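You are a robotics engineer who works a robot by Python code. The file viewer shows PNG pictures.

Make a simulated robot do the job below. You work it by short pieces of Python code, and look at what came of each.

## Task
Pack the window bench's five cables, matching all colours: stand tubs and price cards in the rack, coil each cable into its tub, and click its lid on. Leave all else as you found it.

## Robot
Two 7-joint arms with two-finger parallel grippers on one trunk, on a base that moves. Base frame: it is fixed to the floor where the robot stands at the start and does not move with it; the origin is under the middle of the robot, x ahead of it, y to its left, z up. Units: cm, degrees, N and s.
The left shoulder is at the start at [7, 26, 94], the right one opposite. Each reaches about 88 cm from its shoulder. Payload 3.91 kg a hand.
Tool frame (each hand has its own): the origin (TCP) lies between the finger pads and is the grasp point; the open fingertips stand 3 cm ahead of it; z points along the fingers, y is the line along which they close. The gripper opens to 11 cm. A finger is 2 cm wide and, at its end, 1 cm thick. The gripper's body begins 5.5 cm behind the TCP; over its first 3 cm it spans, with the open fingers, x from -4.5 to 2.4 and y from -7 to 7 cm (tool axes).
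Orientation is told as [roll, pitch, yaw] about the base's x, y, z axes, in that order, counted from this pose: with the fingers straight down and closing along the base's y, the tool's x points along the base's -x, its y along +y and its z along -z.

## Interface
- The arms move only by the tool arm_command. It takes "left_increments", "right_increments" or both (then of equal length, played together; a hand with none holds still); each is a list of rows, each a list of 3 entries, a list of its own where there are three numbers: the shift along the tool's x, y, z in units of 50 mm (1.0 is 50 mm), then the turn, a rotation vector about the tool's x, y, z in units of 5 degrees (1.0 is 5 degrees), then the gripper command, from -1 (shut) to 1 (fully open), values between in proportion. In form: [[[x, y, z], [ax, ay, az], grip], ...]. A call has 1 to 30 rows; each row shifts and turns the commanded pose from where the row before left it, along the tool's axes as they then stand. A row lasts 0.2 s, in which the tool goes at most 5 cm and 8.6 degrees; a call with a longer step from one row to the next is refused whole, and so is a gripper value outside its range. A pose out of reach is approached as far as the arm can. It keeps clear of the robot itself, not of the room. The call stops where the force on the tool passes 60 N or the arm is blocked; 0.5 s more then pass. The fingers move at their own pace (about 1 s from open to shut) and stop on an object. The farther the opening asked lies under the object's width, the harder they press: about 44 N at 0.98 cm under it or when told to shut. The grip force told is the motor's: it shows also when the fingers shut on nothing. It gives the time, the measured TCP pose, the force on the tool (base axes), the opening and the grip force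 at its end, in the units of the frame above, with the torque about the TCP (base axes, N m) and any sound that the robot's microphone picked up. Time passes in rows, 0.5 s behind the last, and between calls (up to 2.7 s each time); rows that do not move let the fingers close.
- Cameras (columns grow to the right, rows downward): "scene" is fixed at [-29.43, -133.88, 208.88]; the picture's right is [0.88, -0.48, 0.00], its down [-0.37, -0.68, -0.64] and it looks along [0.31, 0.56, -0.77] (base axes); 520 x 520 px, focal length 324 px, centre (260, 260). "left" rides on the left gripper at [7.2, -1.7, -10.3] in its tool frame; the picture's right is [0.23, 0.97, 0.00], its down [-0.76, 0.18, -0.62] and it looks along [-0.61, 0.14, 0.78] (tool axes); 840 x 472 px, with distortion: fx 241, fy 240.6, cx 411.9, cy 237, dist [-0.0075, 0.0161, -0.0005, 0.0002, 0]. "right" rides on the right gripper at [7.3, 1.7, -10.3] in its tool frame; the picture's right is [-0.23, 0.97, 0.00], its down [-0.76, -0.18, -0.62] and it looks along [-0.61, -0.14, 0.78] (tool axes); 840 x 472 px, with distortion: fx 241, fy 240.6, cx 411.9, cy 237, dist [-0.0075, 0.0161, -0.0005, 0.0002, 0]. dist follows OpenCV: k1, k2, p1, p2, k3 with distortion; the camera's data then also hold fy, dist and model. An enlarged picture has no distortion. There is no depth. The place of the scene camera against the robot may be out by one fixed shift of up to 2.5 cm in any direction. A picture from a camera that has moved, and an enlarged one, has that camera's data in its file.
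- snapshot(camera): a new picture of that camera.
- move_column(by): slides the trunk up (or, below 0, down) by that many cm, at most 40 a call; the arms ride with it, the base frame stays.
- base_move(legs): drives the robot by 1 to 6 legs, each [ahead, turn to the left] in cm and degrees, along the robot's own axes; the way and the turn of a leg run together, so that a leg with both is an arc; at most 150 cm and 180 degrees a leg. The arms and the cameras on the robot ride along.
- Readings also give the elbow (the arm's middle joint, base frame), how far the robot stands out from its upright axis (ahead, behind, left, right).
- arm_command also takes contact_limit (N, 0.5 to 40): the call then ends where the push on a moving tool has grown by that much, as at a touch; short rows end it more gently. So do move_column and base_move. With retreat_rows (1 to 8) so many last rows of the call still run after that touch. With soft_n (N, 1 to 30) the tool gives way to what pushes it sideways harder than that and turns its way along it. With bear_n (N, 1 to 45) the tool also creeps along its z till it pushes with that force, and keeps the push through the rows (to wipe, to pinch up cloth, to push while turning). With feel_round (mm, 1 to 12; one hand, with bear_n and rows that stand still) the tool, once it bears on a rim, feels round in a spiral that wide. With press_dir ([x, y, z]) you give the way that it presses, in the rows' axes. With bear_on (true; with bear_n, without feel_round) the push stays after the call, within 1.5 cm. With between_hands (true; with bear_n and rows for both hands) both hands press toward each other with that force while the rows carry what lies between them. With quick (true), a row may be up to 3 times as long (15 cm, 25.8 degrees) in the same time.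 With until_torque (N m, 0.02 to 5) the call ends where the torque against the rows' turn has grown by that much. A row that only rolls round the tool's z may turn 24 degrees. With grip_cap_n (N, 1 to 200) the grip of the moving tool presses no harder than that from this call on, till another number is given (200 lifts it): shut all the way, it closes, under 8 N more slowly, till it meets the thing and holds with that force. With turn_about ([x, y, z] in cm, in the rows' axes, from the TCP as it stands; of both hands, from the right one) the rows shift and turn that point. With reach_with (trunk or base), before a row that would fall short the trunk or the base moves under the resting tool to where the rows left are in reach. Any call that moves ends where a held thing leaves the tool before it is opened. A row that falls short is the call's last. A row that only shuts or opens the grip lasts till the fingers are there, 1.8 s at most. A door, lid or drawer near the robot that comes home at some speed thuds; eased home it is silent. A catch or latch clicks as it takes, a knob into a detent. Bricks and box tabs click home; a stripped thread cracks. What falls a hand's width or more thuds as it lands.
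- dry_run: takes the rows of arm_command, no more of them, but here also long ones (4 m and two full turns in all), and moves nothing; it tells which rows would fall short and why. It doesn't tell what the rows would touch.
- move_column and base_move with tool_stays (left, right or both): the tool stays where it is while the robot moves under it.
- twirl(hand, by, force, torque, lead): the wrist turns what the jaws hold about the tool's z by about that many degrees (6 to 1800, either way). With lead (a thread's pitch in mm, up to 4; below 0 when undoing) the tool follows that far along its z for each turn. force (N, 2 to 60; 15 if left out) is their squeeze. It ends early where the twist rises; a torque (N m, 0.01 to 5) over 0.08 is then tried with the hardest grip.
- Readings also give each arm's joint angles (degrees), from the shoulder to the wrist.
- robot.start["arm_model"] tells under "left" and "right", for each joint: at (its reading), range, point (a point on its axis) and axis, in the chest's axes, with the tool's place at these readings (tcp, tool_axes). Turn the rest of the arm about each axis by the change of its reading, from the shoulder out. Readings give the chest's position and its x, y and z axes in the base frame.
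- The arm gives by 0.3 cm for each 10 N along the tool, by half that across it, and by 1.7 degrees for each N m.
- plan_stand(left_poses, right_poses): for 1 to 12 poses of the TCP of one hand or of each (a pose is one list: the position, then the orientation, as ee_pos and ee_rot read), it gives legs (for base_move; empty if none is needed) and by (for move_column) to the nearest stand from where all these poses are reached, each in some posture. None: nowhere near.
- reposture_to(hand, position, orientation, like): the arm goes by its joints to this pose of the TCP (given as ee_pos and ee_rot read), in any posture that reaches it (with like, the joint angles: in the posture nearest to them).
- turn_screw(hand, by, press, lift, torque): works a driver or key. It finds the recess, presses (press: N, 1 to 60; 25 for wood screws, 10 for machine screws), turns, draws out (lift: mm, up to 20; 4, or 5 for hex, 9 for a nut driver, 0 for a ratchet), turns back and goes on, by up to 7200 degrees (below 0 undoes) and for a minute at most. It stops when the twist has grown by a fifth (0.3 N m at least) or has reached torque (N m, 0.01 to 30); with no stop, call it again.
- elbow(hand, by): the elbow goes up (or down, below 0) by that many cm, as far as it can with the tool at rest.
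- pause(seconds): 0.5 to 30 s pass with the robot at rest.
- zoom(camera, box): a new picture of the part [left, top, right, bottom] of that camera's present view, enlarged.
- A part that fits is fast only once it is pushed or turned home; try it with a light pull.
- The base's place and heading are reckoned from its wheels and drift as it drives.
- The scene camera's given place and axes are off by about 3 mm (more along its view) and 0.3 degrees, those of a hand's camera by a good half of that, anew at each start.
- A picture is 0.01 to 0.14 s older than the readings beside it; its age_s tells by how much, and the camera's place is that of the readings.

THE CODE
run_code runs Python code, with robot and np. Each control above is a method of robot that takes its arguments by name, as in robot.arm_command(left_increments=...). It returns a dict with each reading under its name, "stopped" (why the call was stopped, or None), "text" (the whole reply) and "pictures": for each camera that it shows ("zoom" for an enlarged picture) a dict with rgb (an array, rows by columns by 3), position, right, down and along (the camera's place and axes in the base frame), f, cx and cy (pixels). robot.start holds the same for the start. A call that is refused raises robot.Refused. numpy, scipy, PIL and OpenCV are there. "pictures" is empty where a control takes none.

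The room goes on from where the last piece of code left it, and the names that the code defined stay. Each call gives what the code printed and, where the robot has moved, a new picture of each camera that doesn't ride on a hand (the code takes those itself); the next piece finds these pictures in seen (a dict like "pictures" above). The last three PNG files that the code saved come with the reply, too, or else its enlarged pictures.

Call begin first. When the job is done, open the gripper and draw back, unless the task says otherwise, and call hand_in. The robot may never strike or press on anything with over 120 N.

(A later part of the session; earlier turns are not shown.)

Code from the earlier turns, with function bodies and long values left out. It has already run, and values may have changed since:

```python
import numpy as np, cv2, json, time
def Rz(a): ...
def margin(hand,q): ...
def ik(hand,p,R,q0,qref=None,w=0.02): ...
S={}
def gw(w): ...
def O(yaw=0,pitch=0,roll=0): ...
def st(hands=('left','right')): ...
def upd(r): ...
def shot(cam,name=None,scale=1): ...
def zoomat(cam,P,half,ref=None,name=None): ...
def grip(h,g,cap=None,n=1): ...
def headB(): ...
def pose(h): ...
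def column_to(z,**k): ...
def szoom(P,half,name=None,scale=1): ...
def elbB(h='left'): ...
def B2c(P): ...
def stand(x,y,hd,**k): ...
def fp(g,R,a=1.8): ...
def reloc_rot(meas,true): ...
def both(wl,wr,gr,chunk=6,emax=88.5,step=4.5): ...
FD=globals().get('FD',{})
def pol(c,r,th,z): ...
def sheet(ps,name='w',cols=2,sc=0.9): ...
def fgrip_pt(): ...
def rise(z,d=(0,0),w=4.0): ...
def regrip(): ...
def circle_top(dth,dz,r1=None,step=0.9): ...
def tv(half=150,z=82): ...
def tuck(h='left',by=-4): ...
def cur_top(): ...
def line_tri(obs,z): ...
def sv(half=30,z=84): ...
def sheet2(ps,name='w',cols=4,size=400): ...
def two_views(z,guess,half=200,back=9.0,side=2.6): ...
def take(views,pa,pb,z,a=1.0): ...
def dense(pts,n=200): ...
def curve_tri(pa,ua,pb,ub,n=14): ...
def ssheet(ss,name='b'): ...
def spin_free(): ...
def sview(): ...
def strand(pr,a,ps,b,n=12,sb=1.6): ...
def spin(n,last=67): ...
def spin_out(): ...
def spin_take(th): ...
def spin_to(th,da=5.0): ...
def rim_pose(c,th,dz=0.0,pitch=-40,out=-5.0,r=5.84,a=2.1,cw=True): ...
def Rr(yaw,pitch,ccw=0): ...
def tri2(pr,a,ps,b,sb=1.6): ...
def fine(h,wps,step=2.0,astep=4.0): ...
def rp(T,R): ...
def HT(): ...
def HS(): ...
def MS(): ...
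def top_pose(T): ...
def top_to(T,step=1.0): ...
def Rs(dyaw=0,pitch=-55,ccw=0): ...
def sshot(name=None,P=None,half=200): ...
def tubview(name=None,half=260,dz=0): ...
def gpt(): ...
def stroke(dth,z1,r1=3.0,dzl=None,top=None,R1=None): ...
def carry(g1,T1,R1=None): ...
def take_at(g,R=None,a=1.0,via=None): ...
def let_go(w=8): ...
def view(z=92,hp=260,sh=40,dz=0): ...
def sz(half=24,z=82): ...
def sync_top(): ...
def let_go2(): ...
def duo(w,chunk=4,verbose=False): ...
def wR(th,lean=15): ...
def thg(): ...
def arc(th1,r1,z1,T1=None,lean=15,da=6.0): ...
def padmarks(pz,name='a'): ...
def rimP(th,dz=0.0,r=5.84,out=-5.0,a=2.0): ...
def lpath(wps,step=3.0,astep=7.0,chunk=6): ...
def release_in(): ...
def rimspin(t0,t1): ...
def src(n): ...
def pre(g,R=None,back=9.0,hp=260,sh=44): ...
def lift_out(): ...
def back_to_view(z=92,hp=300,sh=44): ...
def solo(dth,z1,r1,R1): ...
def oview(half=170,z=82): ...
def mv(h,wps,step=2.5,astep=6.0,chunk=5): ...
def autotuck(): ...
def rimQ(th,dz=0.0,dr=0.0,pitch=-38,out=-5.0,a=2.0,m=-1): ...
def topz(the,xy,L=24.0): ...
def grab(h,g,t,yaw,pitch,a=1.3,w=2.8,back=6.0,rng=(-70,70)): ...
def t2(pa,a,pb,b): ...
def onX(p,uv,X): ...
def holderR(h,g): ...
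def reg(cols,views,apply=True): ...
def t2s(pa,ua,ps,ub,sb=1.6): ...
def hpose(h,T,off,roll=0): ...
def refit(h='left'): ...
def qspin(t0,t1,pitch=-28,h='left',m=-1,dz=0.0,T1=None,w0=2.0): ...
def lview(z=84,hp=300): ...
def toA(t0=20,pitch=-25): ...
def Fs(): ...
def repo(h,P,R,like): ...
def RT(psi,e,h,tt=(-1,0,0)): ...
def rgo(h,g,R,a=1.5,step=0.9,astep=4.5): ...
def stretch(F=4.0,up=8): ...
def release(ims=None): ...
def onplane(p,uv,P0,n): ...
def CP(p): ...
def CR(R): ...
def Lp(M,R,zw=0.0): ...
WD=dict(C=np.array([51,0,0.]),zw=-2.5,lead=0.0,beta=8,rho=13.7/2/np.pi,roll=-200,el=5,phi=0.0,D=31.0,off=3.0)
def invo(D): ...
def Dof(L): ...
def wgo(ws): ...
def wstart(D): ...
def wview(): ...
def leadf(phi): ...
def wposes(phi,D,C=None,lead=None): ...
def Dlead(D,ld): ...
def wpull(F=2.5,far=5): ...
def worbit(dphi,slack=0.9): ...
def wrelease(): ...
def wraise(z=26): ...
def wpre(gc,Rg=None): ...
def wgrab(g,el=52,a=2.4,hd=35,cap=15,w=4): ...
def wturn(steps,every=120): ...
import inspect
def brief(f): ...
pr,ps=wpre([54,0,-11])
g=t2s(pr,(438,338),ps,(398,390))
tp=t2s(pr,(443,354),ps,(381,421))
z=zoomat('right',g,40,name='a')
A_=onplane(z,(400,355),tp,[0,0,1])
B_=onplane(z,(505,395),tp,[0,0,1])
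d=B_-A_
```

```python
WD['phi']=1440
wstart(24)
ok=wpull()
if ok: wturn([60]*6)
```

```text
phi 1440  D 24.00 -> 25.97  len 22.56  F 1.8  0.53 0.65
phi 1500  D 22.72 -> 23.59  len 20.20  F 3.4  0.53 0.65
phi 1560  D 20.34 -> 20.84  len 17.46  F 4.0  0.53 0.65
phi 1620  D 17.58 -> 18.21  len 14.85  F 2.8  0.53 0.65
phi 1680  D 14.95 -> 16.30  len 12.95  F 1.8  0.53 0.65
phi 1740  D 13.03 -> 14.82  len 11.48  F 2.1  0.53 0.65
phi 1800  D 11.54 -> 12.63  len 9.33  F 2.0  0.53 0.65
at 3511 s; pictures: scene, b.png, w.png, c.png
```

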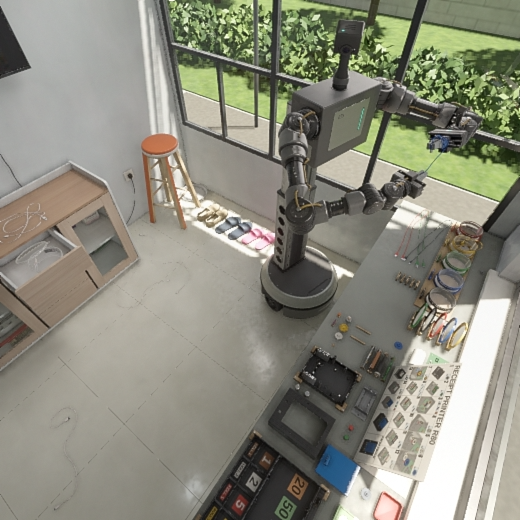

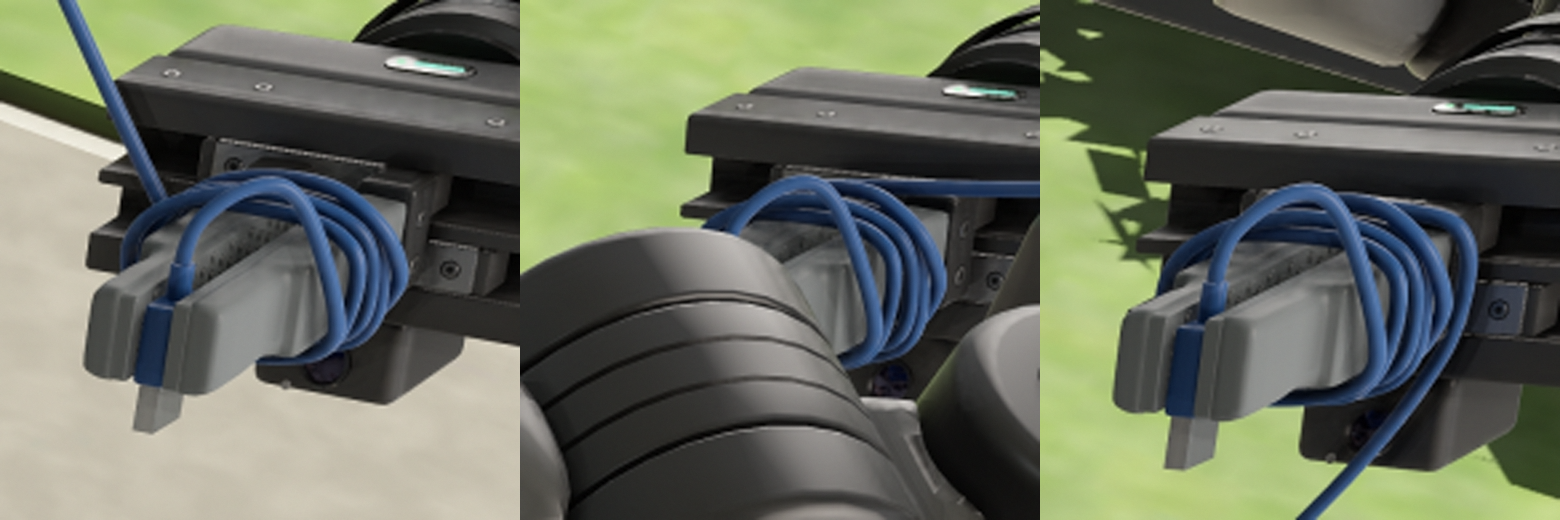

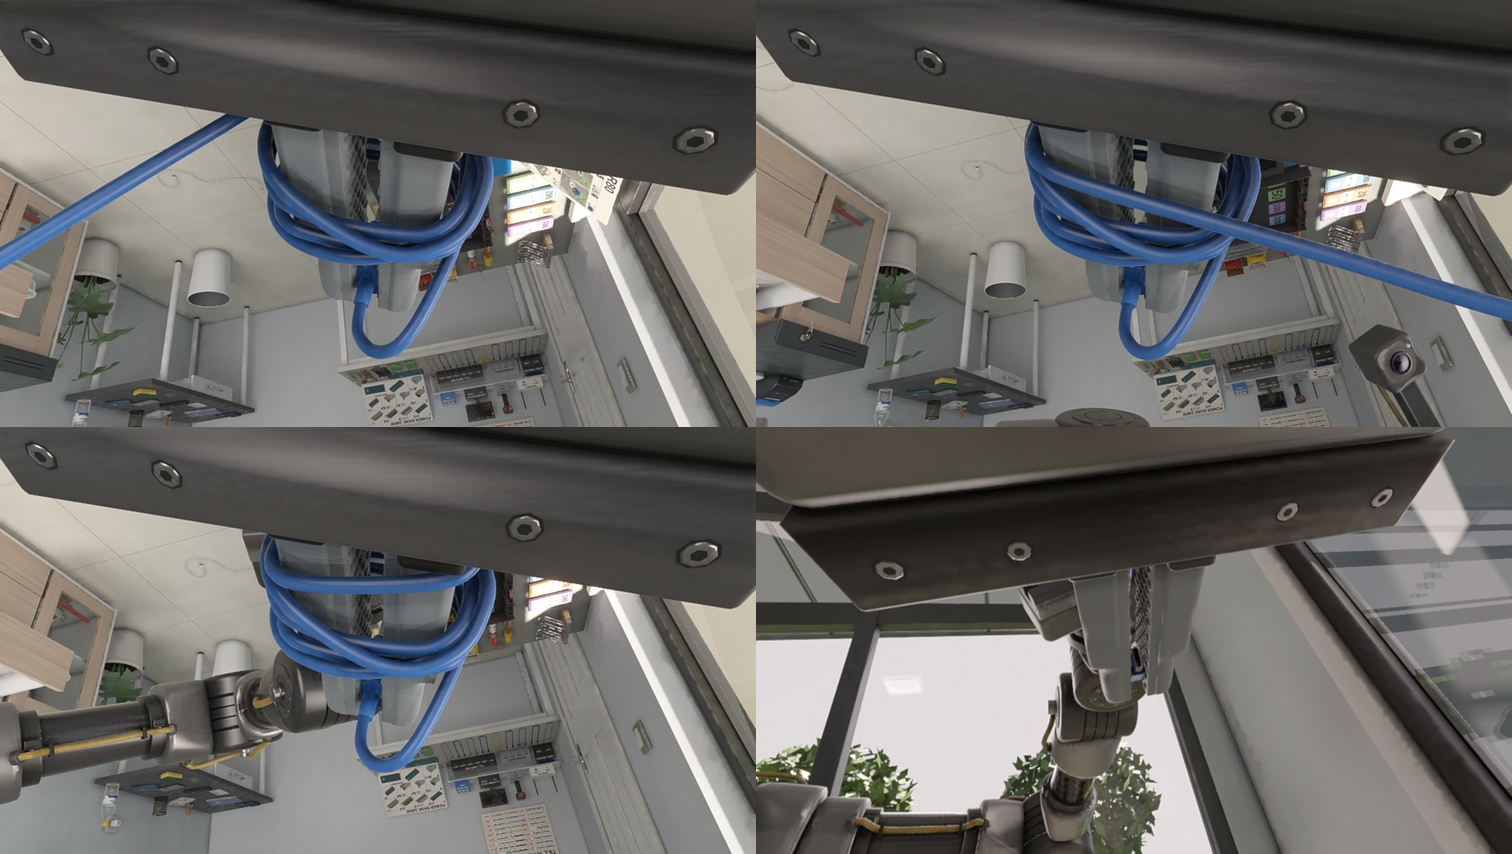

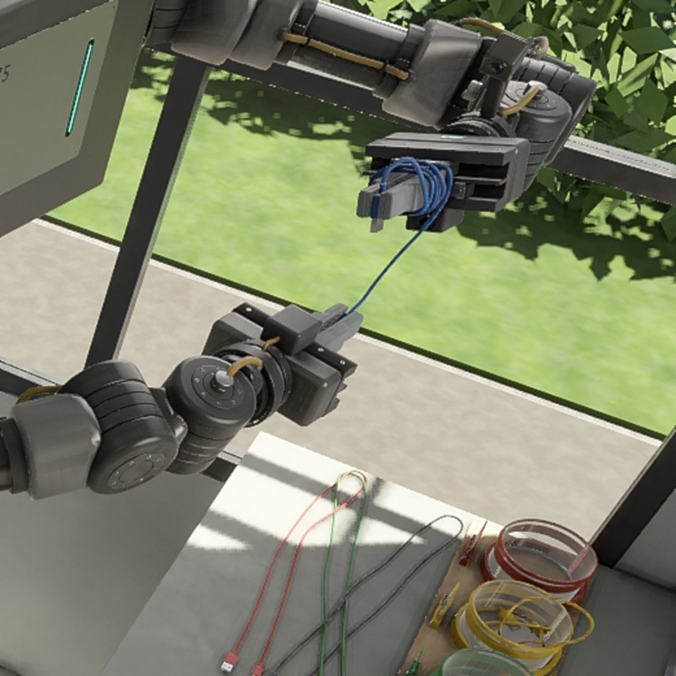

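```python
wturn([60,60,60],every=60)
```

```text
phi 1860  D 9.33 -> 10.29  len 7.03  F 2.6  0.53 0.65
phi 1920  D 6.93 -> 7.21  len 4.06  F 4.1  0.53 0.65
phi 1980  D 4.40 -> 4.84  len 1.87  F 5.4  0.53 0.64
at 3520 s; pictures: scene, b.png, w.png, c.png
```

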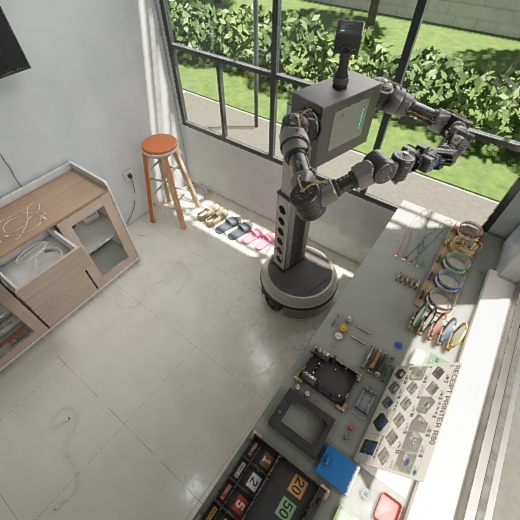

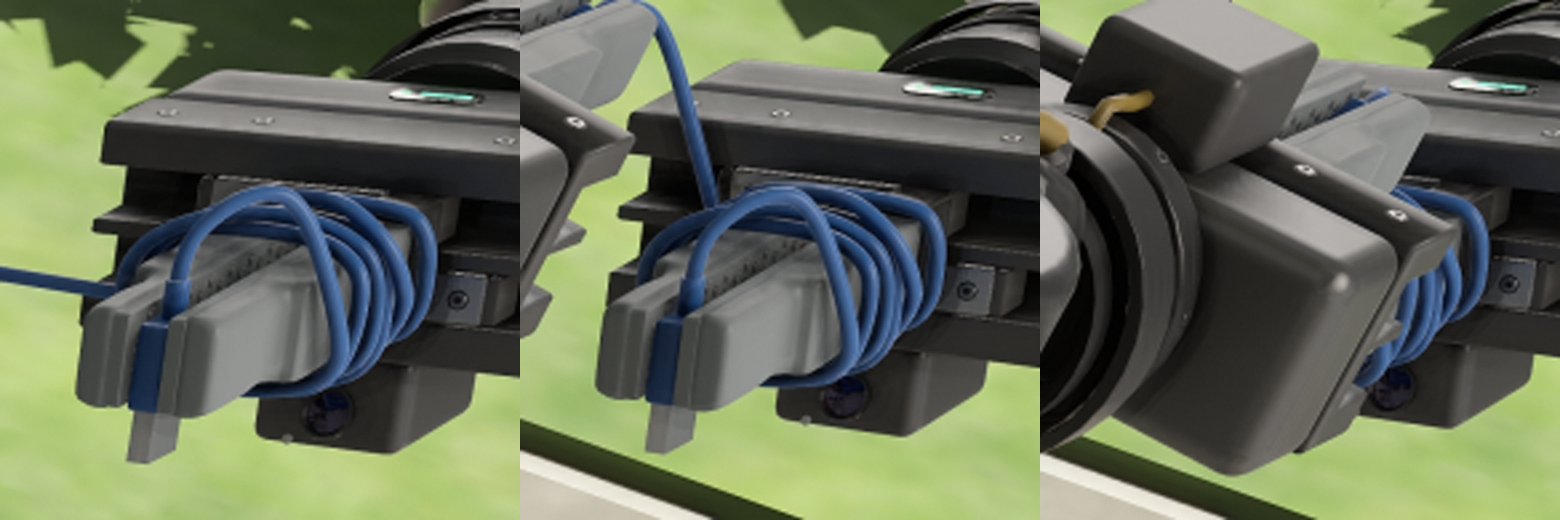

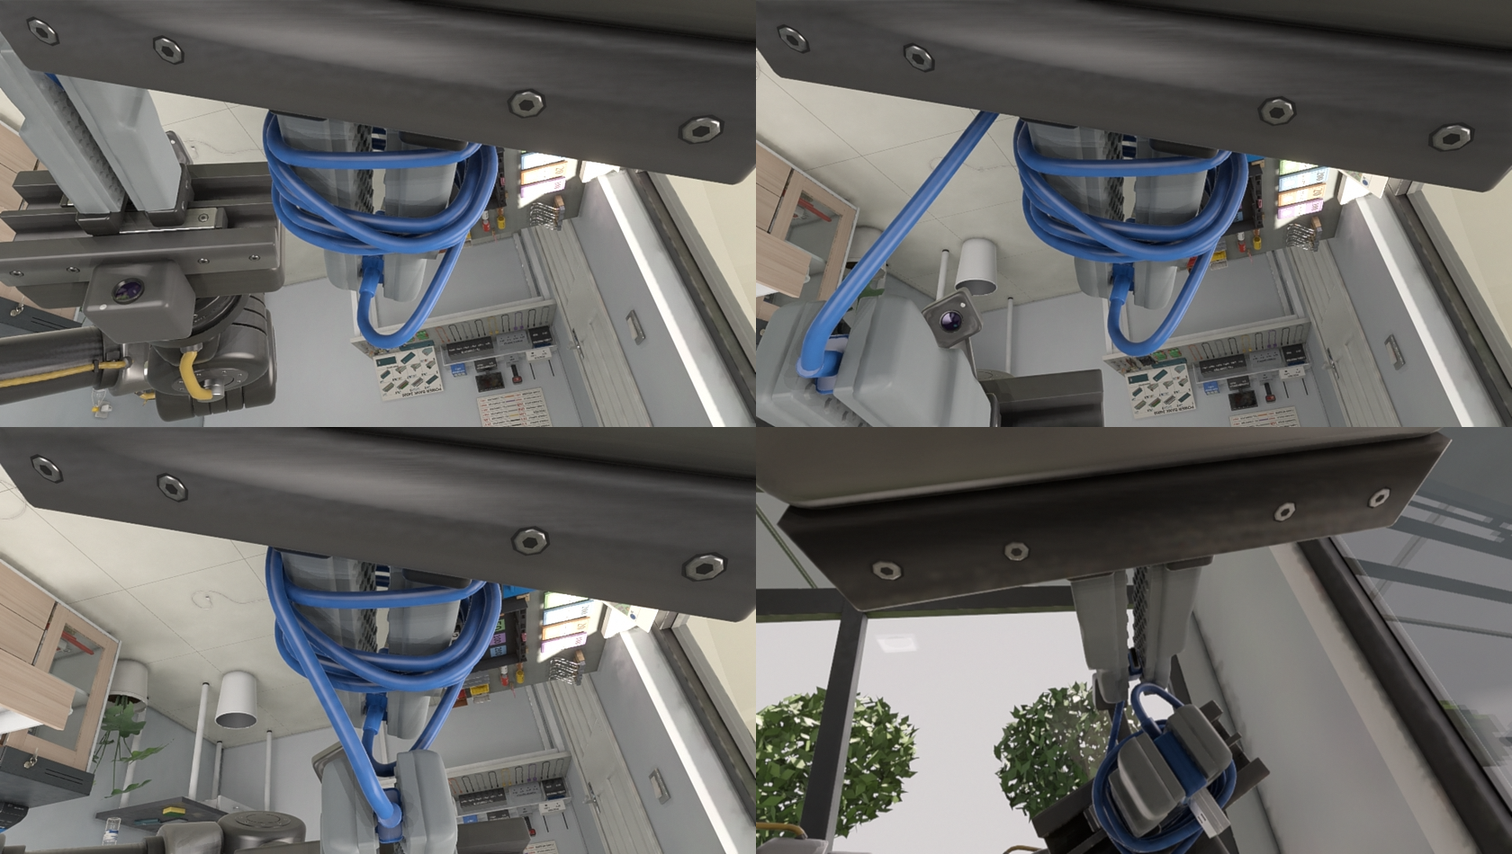

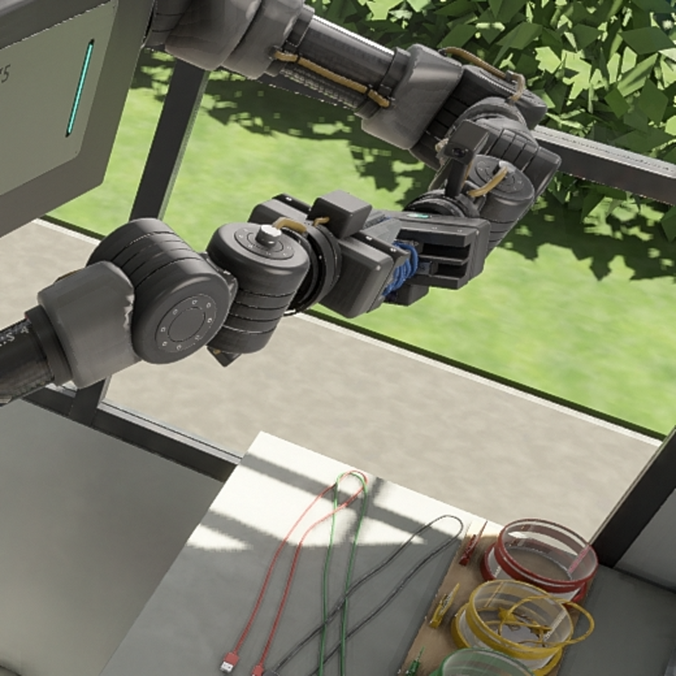

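```python
pR,RR=pose('right'); pL,RL=pose('left')
grip('right',gw(1.0),n=1); grip('right',gw(3.5),n=2)
mv('right',[(pR-4*RR[:,2]+[0,0,1.5],RR),(pR-12*RR[:,2]+[0,0,2],RR)],step=1.5,chunk=10)
upd(robot.pause(seconds=1))
a1=zoomat('right',pL,200); a2=shot('left')
s1=szoom(pL,24)
sheet([a1,a2]); ssheet([s1]); st()
```

```text
left B [100.85  33.94 140.91] rpy [-104.    69.6  -27.9] F [ 1.1 -0.5 -1. ] T [ 0.02  0.01 -0.01] w 0.65 gf 23.1 q [  71   34  -66  110  -16   16 -120] elb [100.  82. 133.]
right B [ 97.22  20.38 149.7 ] rpy [ -0.2 -80.9  75.9] F [ 1.1  0.1 -0.1] T [-0.01 -0.    0.  ] w 3.49 gf 0.1 q [ 82  52 -52 106 -41  39  88] elb [ 69. -12. 141.]
t 3527.2 chest [ 51.98  48.76 142.81] stopped None {}
at 3528 s; pictures: scene, w.png, b.png
```

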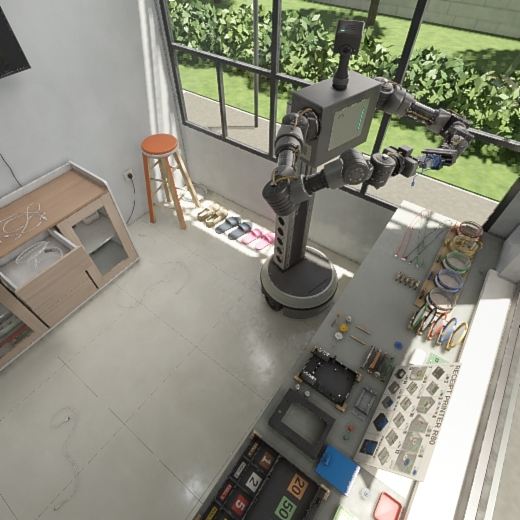

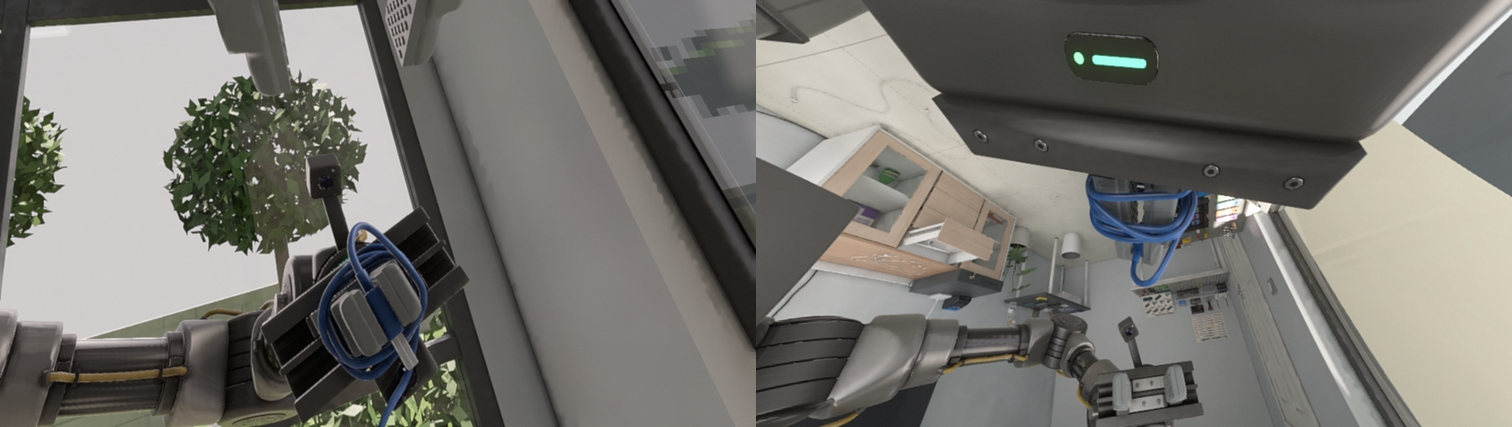

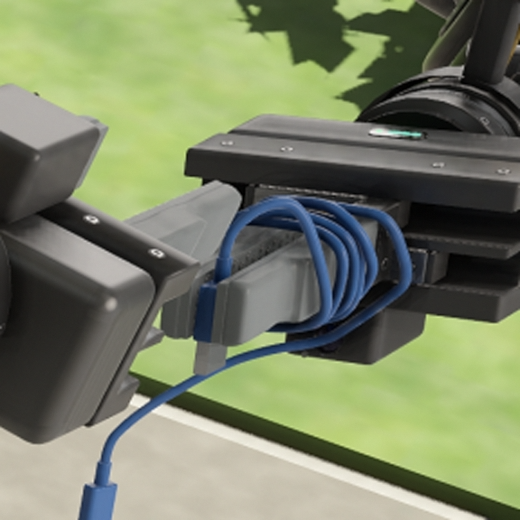

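```python
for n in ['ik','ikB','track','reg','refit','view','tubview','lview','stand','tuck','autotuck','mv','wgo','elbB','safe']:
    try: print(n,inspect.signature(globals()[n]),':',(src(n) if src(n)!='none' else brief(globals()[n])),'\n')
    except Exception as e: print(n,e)
```

```text
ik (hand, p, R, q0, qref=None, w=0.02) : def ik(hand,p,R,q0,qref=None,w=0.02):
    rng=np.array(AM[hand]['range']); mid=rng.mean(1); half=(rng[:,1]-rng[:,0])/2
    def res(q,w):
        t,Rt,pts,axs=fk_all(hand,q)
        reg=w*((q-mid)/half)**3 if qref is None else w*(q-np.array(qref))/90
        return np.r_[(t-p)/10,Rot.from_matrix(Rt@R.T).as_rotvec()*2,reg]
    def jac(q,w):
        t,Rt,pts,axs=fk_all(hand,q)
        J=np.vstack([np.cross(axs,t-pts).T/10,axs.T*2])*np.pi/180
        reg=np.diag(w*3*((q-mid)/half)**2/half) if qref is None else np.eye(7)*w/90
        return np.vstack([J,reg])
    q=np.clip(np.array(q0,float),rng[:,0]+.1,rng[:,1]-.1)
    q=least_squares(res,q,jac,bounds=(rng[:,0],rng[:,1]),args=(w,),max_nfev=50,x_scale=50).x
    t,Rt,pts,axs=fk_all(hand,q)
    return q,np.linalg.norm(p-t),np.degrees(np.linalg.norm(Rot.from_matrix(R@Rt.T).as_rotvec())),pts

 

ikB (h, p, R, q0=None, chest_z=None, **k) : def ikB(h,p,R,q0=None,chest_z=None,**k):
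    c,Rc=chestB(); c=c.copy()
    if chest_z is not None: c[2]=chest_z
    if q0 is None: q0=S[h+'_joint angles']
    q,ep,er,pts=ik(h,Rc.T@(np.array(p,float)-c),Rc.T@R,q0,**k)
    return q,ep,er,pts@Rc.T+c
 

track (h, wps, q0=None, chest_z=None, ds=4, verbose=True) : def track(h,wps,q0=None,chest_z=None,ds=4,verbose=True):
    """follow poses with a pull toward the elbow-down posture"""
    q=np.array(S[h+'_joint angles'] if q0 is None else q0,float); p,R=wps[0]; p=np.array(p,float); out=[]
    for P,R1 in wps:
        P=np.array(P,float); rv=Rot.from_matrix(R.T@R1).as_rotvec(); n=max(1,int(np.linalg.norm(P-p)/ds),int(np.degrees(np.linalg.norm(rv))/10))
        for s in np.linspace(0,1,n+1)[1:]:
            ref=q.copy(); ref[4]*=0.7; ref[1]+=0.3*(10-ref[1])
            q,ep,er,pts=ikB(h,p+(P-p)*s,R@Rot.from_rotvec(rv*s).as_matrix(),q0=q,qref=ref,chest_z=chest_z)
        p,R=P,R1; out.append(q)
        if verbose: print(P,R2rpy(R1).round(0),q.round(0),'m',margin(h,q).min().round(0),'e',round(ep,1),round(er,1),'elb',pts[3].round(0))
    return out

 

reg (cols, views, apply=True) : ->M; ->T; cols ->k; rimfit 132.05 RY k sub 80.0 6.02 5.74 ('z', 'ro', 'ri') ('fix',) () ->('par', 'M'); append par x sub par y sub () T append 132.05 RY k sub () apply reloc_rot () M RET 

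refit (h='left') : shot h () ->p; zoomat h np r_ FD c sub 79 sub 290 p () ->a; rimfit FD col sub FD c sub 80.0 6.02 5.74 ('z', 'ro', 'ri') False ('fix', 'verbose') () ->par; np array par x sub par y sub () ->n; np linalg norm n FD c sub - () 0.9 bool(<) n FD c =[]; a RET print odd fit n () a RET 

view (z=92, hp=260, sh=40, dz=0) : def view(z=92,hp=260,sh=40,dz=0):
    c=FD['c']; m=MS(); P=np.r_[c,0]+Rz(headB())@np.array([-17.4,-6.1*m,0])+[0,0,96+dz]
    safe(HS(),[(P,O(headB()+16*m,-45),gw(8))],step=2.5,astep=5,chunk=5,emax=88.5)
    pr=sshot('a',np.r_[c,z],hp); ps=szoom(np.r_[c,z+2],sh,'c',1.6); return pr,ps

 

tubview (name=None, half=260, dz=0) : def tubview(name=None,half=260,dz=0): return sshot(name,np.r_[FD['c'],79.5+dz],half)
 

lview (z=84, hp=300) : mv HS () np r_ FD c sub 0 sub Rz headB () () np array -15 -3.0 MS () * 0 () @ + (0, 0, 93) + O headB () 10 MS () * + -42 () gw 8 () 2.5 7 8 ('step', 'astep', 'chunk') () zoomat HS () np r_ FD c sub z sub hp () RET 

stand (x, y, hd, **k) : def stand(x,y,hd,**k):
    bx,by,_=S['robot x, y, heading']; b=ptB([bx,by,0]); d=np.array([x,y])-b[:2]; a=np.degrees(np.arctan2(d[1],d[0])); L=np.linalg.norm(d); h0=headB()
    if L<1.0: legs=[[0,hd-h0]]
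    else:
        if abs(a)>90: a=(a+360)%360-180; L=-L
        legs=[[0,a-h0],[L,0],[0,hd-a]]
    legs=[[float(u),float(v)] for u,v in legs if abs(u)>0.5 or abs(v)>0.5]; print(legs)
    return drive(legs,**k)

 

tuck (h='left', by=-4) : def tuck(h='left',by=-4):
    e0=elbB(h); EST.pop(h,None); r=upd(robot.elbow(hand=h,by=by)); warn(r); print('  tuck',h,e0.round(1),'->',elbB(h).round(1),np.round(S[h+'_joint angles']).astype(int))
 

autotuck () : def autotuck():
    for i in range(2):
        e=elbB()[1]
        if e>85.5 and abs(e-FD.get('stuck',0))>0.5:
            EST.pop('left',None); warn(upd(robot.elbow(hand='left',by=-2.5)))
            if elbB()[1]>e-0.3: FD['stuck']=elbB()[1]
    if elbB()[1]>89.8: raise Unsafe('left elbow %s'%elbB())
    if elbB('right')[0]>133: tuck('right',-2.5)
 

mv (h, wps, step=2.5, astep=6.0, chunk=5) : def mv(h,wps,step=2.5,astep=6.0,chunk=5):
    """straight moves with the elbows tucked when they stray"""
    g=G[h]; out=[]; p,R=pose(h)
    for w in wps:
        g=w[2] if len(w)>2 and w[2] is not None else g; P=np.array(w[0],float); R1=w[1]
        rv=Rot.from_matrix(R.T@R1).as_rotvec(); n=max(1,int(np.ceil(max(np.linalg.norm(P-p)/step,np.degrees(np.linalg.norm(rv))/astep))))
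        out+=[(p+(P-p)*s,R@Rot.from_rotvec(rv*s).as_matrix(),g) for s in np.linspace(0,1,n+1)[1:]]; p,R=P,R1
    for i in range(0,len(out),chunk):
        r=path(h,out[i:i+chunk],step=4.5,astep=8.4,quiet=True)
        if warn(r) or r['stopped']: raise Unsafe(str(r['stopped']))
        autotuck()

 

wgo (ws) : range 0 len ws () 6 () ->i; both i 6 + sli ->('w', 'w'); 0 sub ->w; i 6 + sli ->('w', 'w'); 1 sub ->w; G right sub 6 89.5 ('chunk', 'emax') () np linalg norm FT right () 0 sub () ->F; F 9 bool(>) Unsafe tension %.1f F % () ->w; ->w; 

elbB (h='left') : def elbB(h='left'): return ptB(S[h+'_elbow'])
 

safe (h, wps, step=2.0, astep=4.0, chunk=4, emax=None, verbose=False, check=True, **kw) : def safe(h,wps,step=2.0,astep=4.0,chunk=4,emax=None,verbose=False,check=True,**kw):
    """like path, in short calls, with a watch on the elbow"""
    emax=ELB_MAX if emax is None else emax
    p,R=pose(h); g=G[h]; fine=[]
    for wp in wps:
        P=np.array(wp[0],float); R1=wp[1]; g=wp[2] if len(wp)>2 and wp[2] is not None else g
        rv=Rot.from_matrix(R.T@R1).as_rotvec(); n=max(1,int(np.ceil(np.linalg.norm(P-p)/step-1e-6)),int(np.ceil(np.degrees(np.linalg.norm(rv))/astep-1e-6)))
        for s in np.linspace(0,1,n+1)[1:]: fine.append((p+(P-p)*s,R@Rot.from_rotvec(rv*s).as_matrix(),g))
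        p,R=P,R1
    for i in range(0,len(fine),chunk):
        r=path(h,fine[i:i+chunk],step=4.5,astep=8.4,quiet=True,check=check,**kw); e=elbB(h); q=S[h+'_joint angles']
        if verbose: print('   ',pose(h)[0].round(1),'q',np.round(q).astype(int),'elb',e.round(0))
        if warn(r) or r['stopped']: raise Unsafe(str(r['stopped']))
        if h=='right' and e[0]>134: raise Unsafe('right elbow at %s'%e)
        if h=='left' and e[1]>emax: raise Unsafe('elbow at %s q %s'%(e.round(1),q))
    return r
at 3528 s; pictures: none, as the robot has not moved
```

```python
def simq(h,wps,chest,hd,q0=None):
    Rc=Rz(hd); c=np.array(chest,float); q=np.array(S[h+'_joint angles'] if q0 is None else q0,float)
    for P,R in wps:
        for it in range(3):
            ref=q.copy(); ref[4]*=0.8; ref[1]+=0.3*(10-ref[1])
            q,ep,er,pts=ik(h,Rc.T@(np.array(P,float)-c),Rc.T@R,q,qref=ref)
        print(np.round(P,0),q.round(0),'m',margin(h,q).min().round(0),'e',round(ep,1),round(er,1),'elb',(Rc@pts[3]+c).round(0))
for yaw in (-30,-45,-60):
    print(yaw)
    simq('left',[([127,48,120],Rr(yaw,-95,-195)),([131,50,100],Rr(yaw,-90,-195)),([131,50,88],Rr(yaw,-80,-195)),([132,49,84],Rr(yaw,-50,-195)),([132,49,80],Rr(yaw,-20,-195)),([132,49,79],Rr(yaw,-5,-195))],[75,48.5,136],0)
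```

```text
-30
[127  48 120] [  69.   17. -121.  122.   84.  -46. -172.] m 0.0 e 0.6 2.7 elb [116.  83. 121.]
[131  50 100] [  49.   19. -114.   91.   64.  -27. -150.] m 20.0 e 0.0 0.0 elb [109.  84. 111.]
[131  50  88] [  39.   16. -106.   73.   50.  -20. -141.] m 23.0 e 0.0 0.0 elb [105.  82. 106.]
[132  49  84] [  44.   16.  -92.   78.    4.  -39. -127.] m 23.0 e 0.0 0.0 elb [108.  82. 109.]
[132  49  80] [  48.    3.  -75.   54.  -44.  -39. -114.] m 10.0 e 0.0 0.0 elb [111.  73. 111.]
[132  49  79] [  46.   -7.  -49.   34.  -49.  -53. -136.] m 0.0 e 0.7 2.2 elb [110.  68. 111.]
-45
[127  48 120] [  36.   26.  -63.  123.   14.  -32. -159.] m 13.0 e 0.0 0.0 elb [104.  89. 108.]
[131  50 100] [  25.   24.  -63.   93.   13.   -3. -162.] m 10.0 e 0.0 0.0 elb [ 98.  87. 104.]
[131  50  88] [  23.   18.  -63.   75.    9.    4. -163.] m 9.0 e 0.0 0.0 elb [ 98.  84. 103.]
[132  49  84] [  32.   16.  -64.   75.  -15.  -27. -153.] m 19.0 e 0.0 0.0 elb [103.  82. 105.]
[132  49  80] [  41.    2.  -56.   52.  -45.  -44. -145.] m 9.0 e 0.0 0.0 elb [108.  73. 109.]
[132  49  79] [  46.   -7.  -49.   33.  -50.  -51. -151.] m 0.0 e 0.7 2.2 elb [110.  68. 112.]
-60
[127  48 120] [  45.   34.  -68.  118.    3.  -15. -142.] m 26.0 e 0.0 0.0 elb [106.  93. 114.]
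[131  50 100] [  35.   28.  -71.   88.    6.   11. -152.] m 20.0 e 0.0 0.0 elb [103.  90. 108.]
[131  50  88] [  33.   22.  -74.   69.    3.   17. -155.] m 17.0 e 0.0 0.0 elb [103.  86. 106.]
[132  49  84] [  45.   18.  -81.   70.  -18.  -10. -145.] m 25.0 e 0.0 0.0 elb [108.  84. 110.]
[132  49  80] [  55.    3.  -88.   48.  -46.  -17. -133.] m 10.0 e 0.0 0.0 elb [113.  73. 114.]
[132  49  79] [  46.   -7.  -48.   32.  -51.  -50. -166.] m 0.0 e 0.8 2.5 elb [110.  68. 112.]
at 3528 s; pictures: none, as the robot has not moved
```

```python
pR,RR=pose('right')
mv('right',[(CP([46,-22,2]),CR(O(65,-90))),(CP([44,-22,-16]),CR(O(45,-65)),gw(8)),(CP([44,-20,-26]),CR(O(40,-50)))],step=3,astep=7,chunk=8)
mv('left',[(CP([52,0,-12]),CR(Rr(-55,-98,-190))),(CP([52,0,-26]),CR(Rr(-42,-95,-180)))],step=2,astep=4,chunk=6)
column_to(133)
st()
e=B2c(elbB()); print(e)
s1=szoom(pose('left')[0]-[0,0,5],30,'b')
```

```text
Traceback (most recent call last):
  File "code435", line 2, in <module>
    mv('right',[(CP([46,-22,2]),CR(O(65,-90))),(CP([44,-22,-16]),CR(O(45,-65)),gw(8)),(CP([44,-20,-26]),CR(O(40,-50)))],step=3,astep=7,chunk=8)
    ~~^^^^^^^^^^^^^^^^^^^^^^^^^^^^^^^^^^^^^^^^^^^^^^^^^^^^^^^^^^^^^^^^^^^^^^^^^^^^^^^^^^^^^^^^^^^^^^^^^^^^^^^^^^^^^^^^^^^^^^^^^^^^^^^^^^^^^^^^^
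Short: right: right hand would fall short: row 3 (row 3: joint 4 at its end (1 is at the shoulder); short by 2.6 cm and 5.0 degrees; another posture of the arm reaches the last pose; with reach_with the robot looks for a place from which the rows are in reach)
at 3534 s; pictures: scene
```

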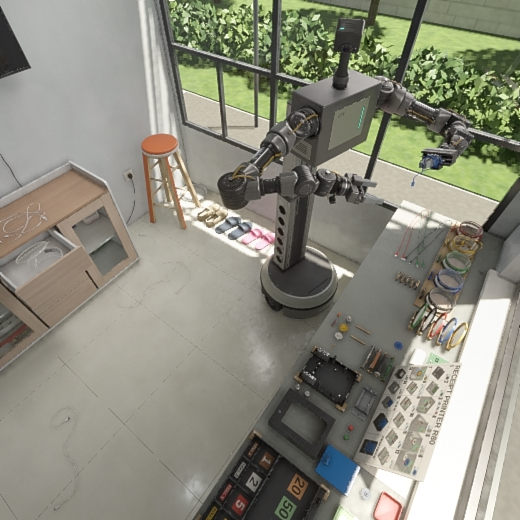

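```python
st('right')
mv('right',[(CP([52,-22,-18]),CR(O(48,-68))),(CP([48,-20,-28]),CR(O(40,-52)),gw(8))],step=3,astep=7,chunk=8)
tuck('right',-10)
mv('left',[(CP([52,0,-12]),CR(Rr(-55,-98,-190))),(CP([52,0,-26]),CR(Rr(-42,-95,-180)))],step=2,astep=4,chunk=6)
column_to(133)
st()
e=B2c(elbB()); print(e)
s1=szoom(pose('left')[0]-[0,0,5],30,'b')
```

```text
right B [ 89.7   16.04 134.49] rpy [  4.7 -75.8  34.2] F [ 0.1 -0.9 -0.2] T [ 0.   -0.01  0.02] w 8.01 gf 0.0 q [ 50  76 -49 142 -22  -9  90] elb [ 52. -16. 138.]
t 3533.5 chest [ 52.05  48.52 143.22] stopped None {}
  tuck right [ 61.2 -12.5 128.7] -> [ 60.7  -6.6 118.5] [ 27  43 -24 133 -70 -37  91]
left B [102.14  35.58 107.35] rpy [-179.    85.3  -55.8] F [ 0.4  0.4 -1.3] T [-0.   -0.01  0.  ] w 0.65 gf 23.3 q [  27   26  -68  113   24  -18 -152] elb [ 85.  82. 102.]
right B [ 93.62  17.04 105.73] rpy [ -0.2 -52.1  25.1] F [ 0.9  0.4 -0.7] T [-0.01 -0.04  0.03] w 8.01 gf 0.0 q [ 27  43 -23 133 -70 -37  91] elb [ 60.  -6. 109.]
t 3547.5 chest [ 52.    48.68 133.08] stopped None {}
[ 24.03  40.26 -30.98]
at 3548 s; pictures: scene, b.png
```

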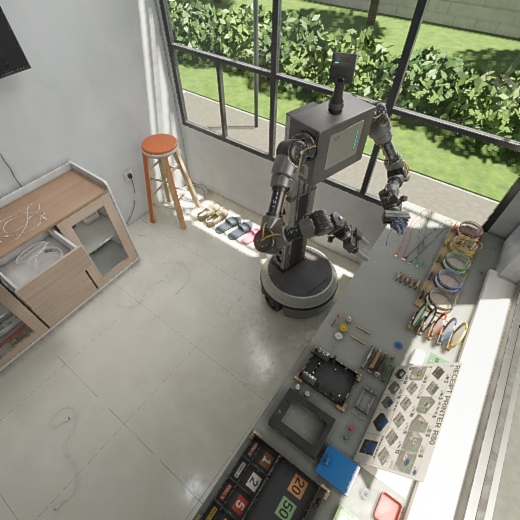

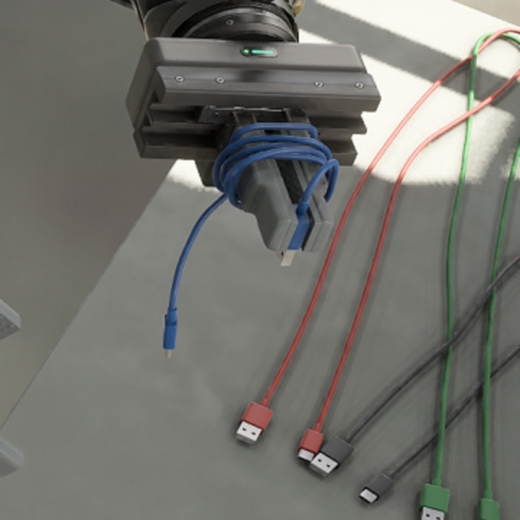

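```python
tuck('left',-2)
stand(75,48.5,0)
mv('right',[([121,33,99],O(45,-48),gw(8))],step=2.5,astep=6,chunk=8)
p=shot('right'); z=zoomat('right',[132,52,80],300,p,name='a')
print(reg(['blue','green'],[p,z],apply=False))
st(); s1=szoom([130,48,90],40,'b',1.6)
```

```text
tuck left [ 85.5  81.4 102.1] -> [ 82.7  80.3 100.2] [  21   23  -58  114   15  -18 -155]
[[0.0, 13.920264952542], [22.87650972342779, 0.0], [0.0, 0.8502496368503485]]
base B [74.85 48.4 ] heading -0.4 stopped None stands out [55.0, 28.4, 46.0, 58.9]
blue {'x': 132.47, 'y': 48.87, 'z': 80.0, 'ro': 6.02, 'ri': 5.74} n [61 78] med 0.048
green {'x': 132.31, 'y': 62.86, 'z': 80.0, 'ro': 6.02, 'ri': 5.74} n [25 53] med 0.041
[[np.float64(132.46716576910688), np.float64(48.86680713091597)], [np.float64(132.30985459930145), np.float64(62.85946147839446)]]
left B [127.    48.11 107.23] rpy [-178.9   85.3  -41.3] F [0.3 0.5 0.2] T [ 0.   -0.01  0.  ] w 0.65 gf 22.7 q [  21   23  -58  114   15  -18 -155] elb [ 97.  87. 100.]
right B [121.01  32.91  99.06] rpy [ -0.1 -48.   45. ] F [ 0.4 -1.1  0. ] T [-0.01 -0.    0.02] w 8.01 gf 0.1 q [ 21  35 -28 128 -67 -43  79] elb [ 96.   2. 104.]
t 3557.4 chest [ 75.31  48.28 132.95] stopped None {}
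at 3559 s; pictures: scene, a.png, b.png
```

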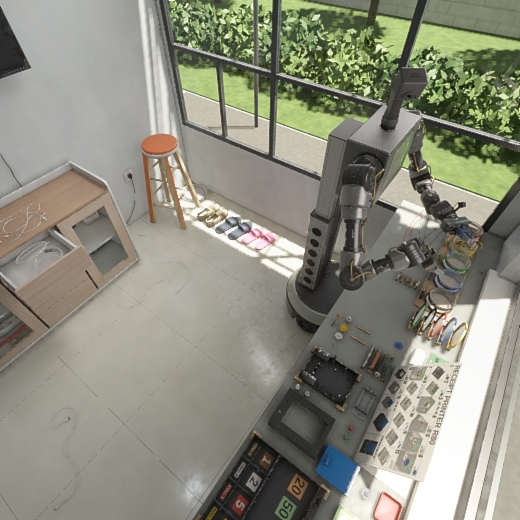

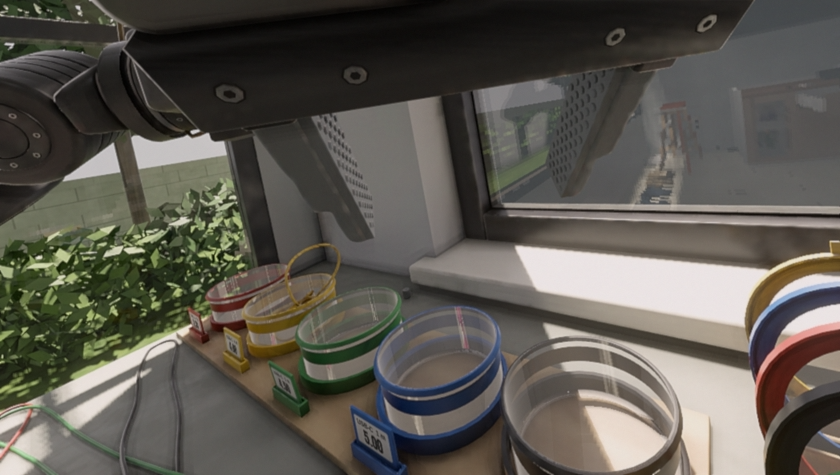

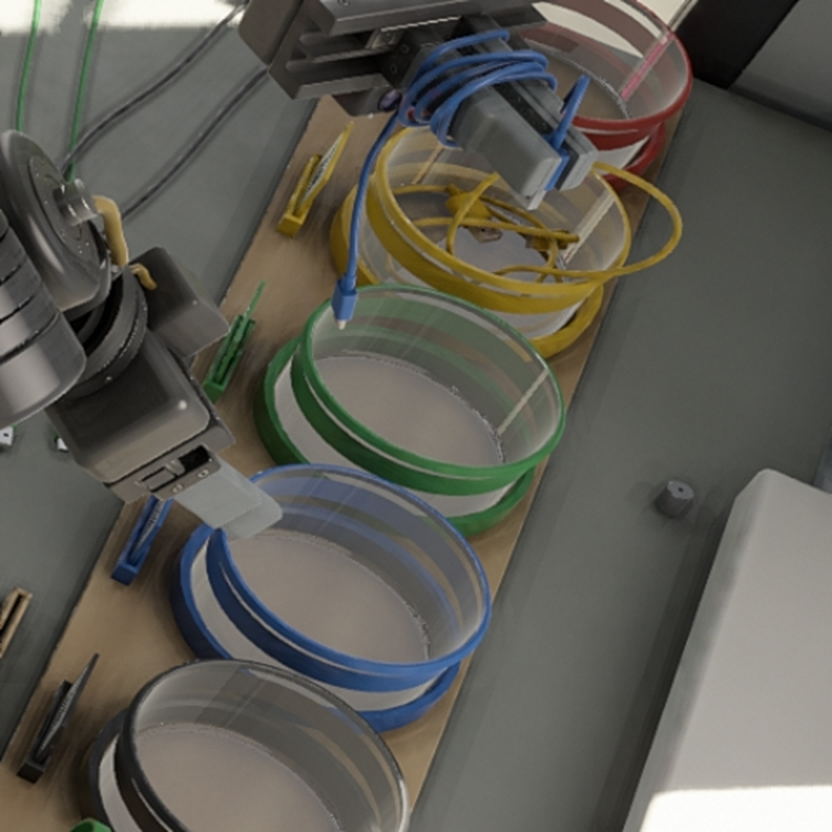

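```python
FD['c']=np.array([132.45,48.85]); cc=FD['c']
RW=Rr(-42,-90,-180)
mv('left',[([135,50,99],RW)],step=1.5,astep=4,chunk=8)
mv('right',[([120,33,93],O(48,-55),gw(8))],step=2.5,astep=6,chunk=8)
upd(robot.pause(seconds=1.5))
def look(z=87,hp=280,sh=30):
    pr=zoomat('right',np.r_[FD['c'],z],hp,name='a'); ps=szoom(np.r_[FD['c'],z],sh,'c',1.6); return pr,ps
pr,ps=look(); st()
```

```text
left B [134.95  50.03  98.88] rpy [-137.9   90.     0. ] F [ 0.1  0.2 -0.5] T [-0.01 -0.    0.03] w 0.65 gf 23.1 q [  21   17  -45   91    0   -4 -154] elb [97. 83. 99.]
right B [119.99  33.06  93.03] rpy [  0.1 -55.   48. ] F [ 0.4  0.8 -0.6] T [-0.02  0.    0.02] w 8.01 gf 0.1 q [  4  32 -21 120 -47 -33  45] elb [ 87.   3. 100.]
t 3567.8 chest [ 75.31  48.29 132.98] stopped None {}
at 3569 s; pictures: scene, a.png, c.png
```

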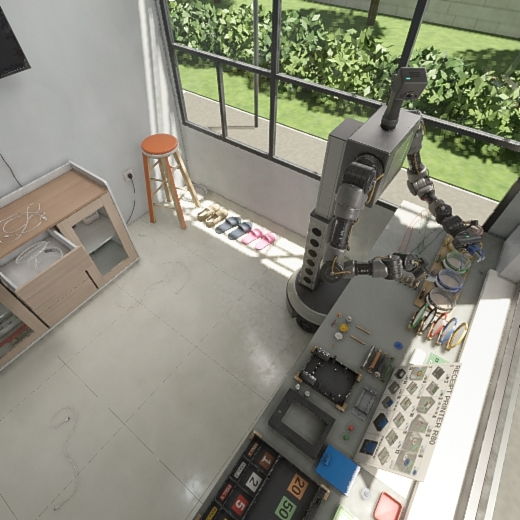

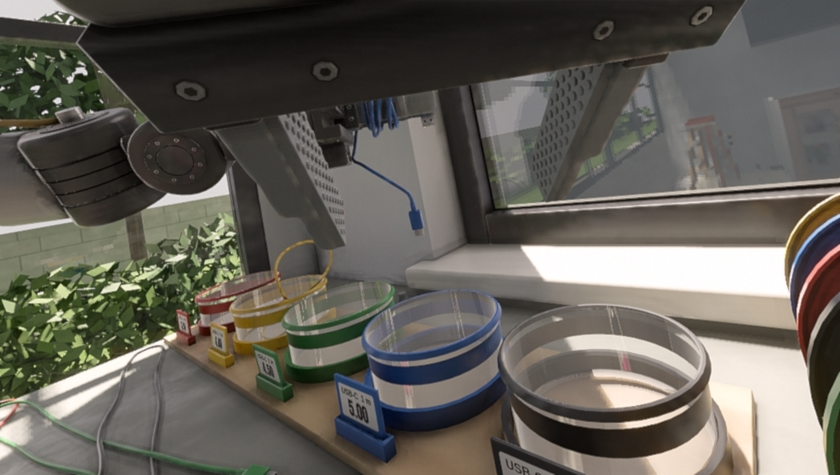

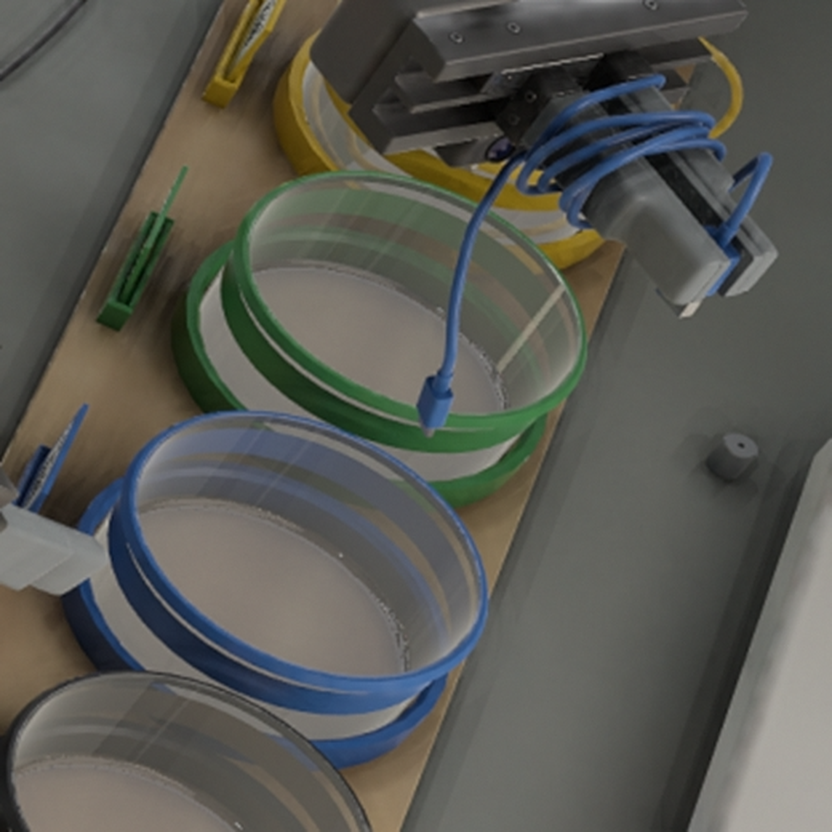

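```python
g=t2s(pr,(415,220),ps,(435,403)); t2s(pr,(353,158),ps,(490,195))
print(g-pose('left')[0])
```

```text
[132.13  48.08  88.56] gap 0.07
[129.76  51.93  94.87] gap 0.73
[ -2.82  -1.96 -10.32]
at 3569 s; pictures: none, as the robot has not moved
```

```python
ims=[];ss=[]
for P,pt in [([135.0,49.8,90.5],-82),([134.3,49.2,86],-66),([133.3,48.9,82.5],-46)]:
    mv('left',[(P,Rr(-42,pt,-180))],step=1.0,astep=3,chunk=10)
    ims.append(zoomat('right',np.r_[cc,82],170)); ss.append(szoom(np.r_[cc,82],22))
    st('left')
sheet(ims); ssheet(ss)
```

```text
left B [135.04  49.71  90.58] rpy [ -0.4  82.  137.7] F [-0.1  0.9  0.5] T [-0.01 -0.   -0.02] w 0.65 gf 22.7 q [  20   15  -47   80   -2   -3 -155] elb [97. 82. 99.]
t 3574.2 chest [ 75.3   48.27 132.94] stopped None {}
left B [134.29  49.19  86.01] rpy [ -0.1  66.1 138. ] F [ 0.2 -0.  -0.9] T [ 0.   -0.04  0.01] w 0.65 gf 22.7 q [  23   14  -49   80   -8  -18 -152] elb [ 98.  82. 100.]
t 3576.8 chest [ 75.32  48.29 132.94] stopped None {}
left B [133.31  48.92  82.5 ] rpy [ -0.  46. 138.] F [-0.2  0.4 -0.1] T [ 0.01 -0.03  0.02] w 0.65 gf 23.8 q [  28   12  -49   77  -22  -37 -144] elb [101.  80. 101.]
t 3579.7 chest [ 75.32  48.31 132.99] stopped None {}
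at 3580 s; pictures: scene, w.png, b.png
```

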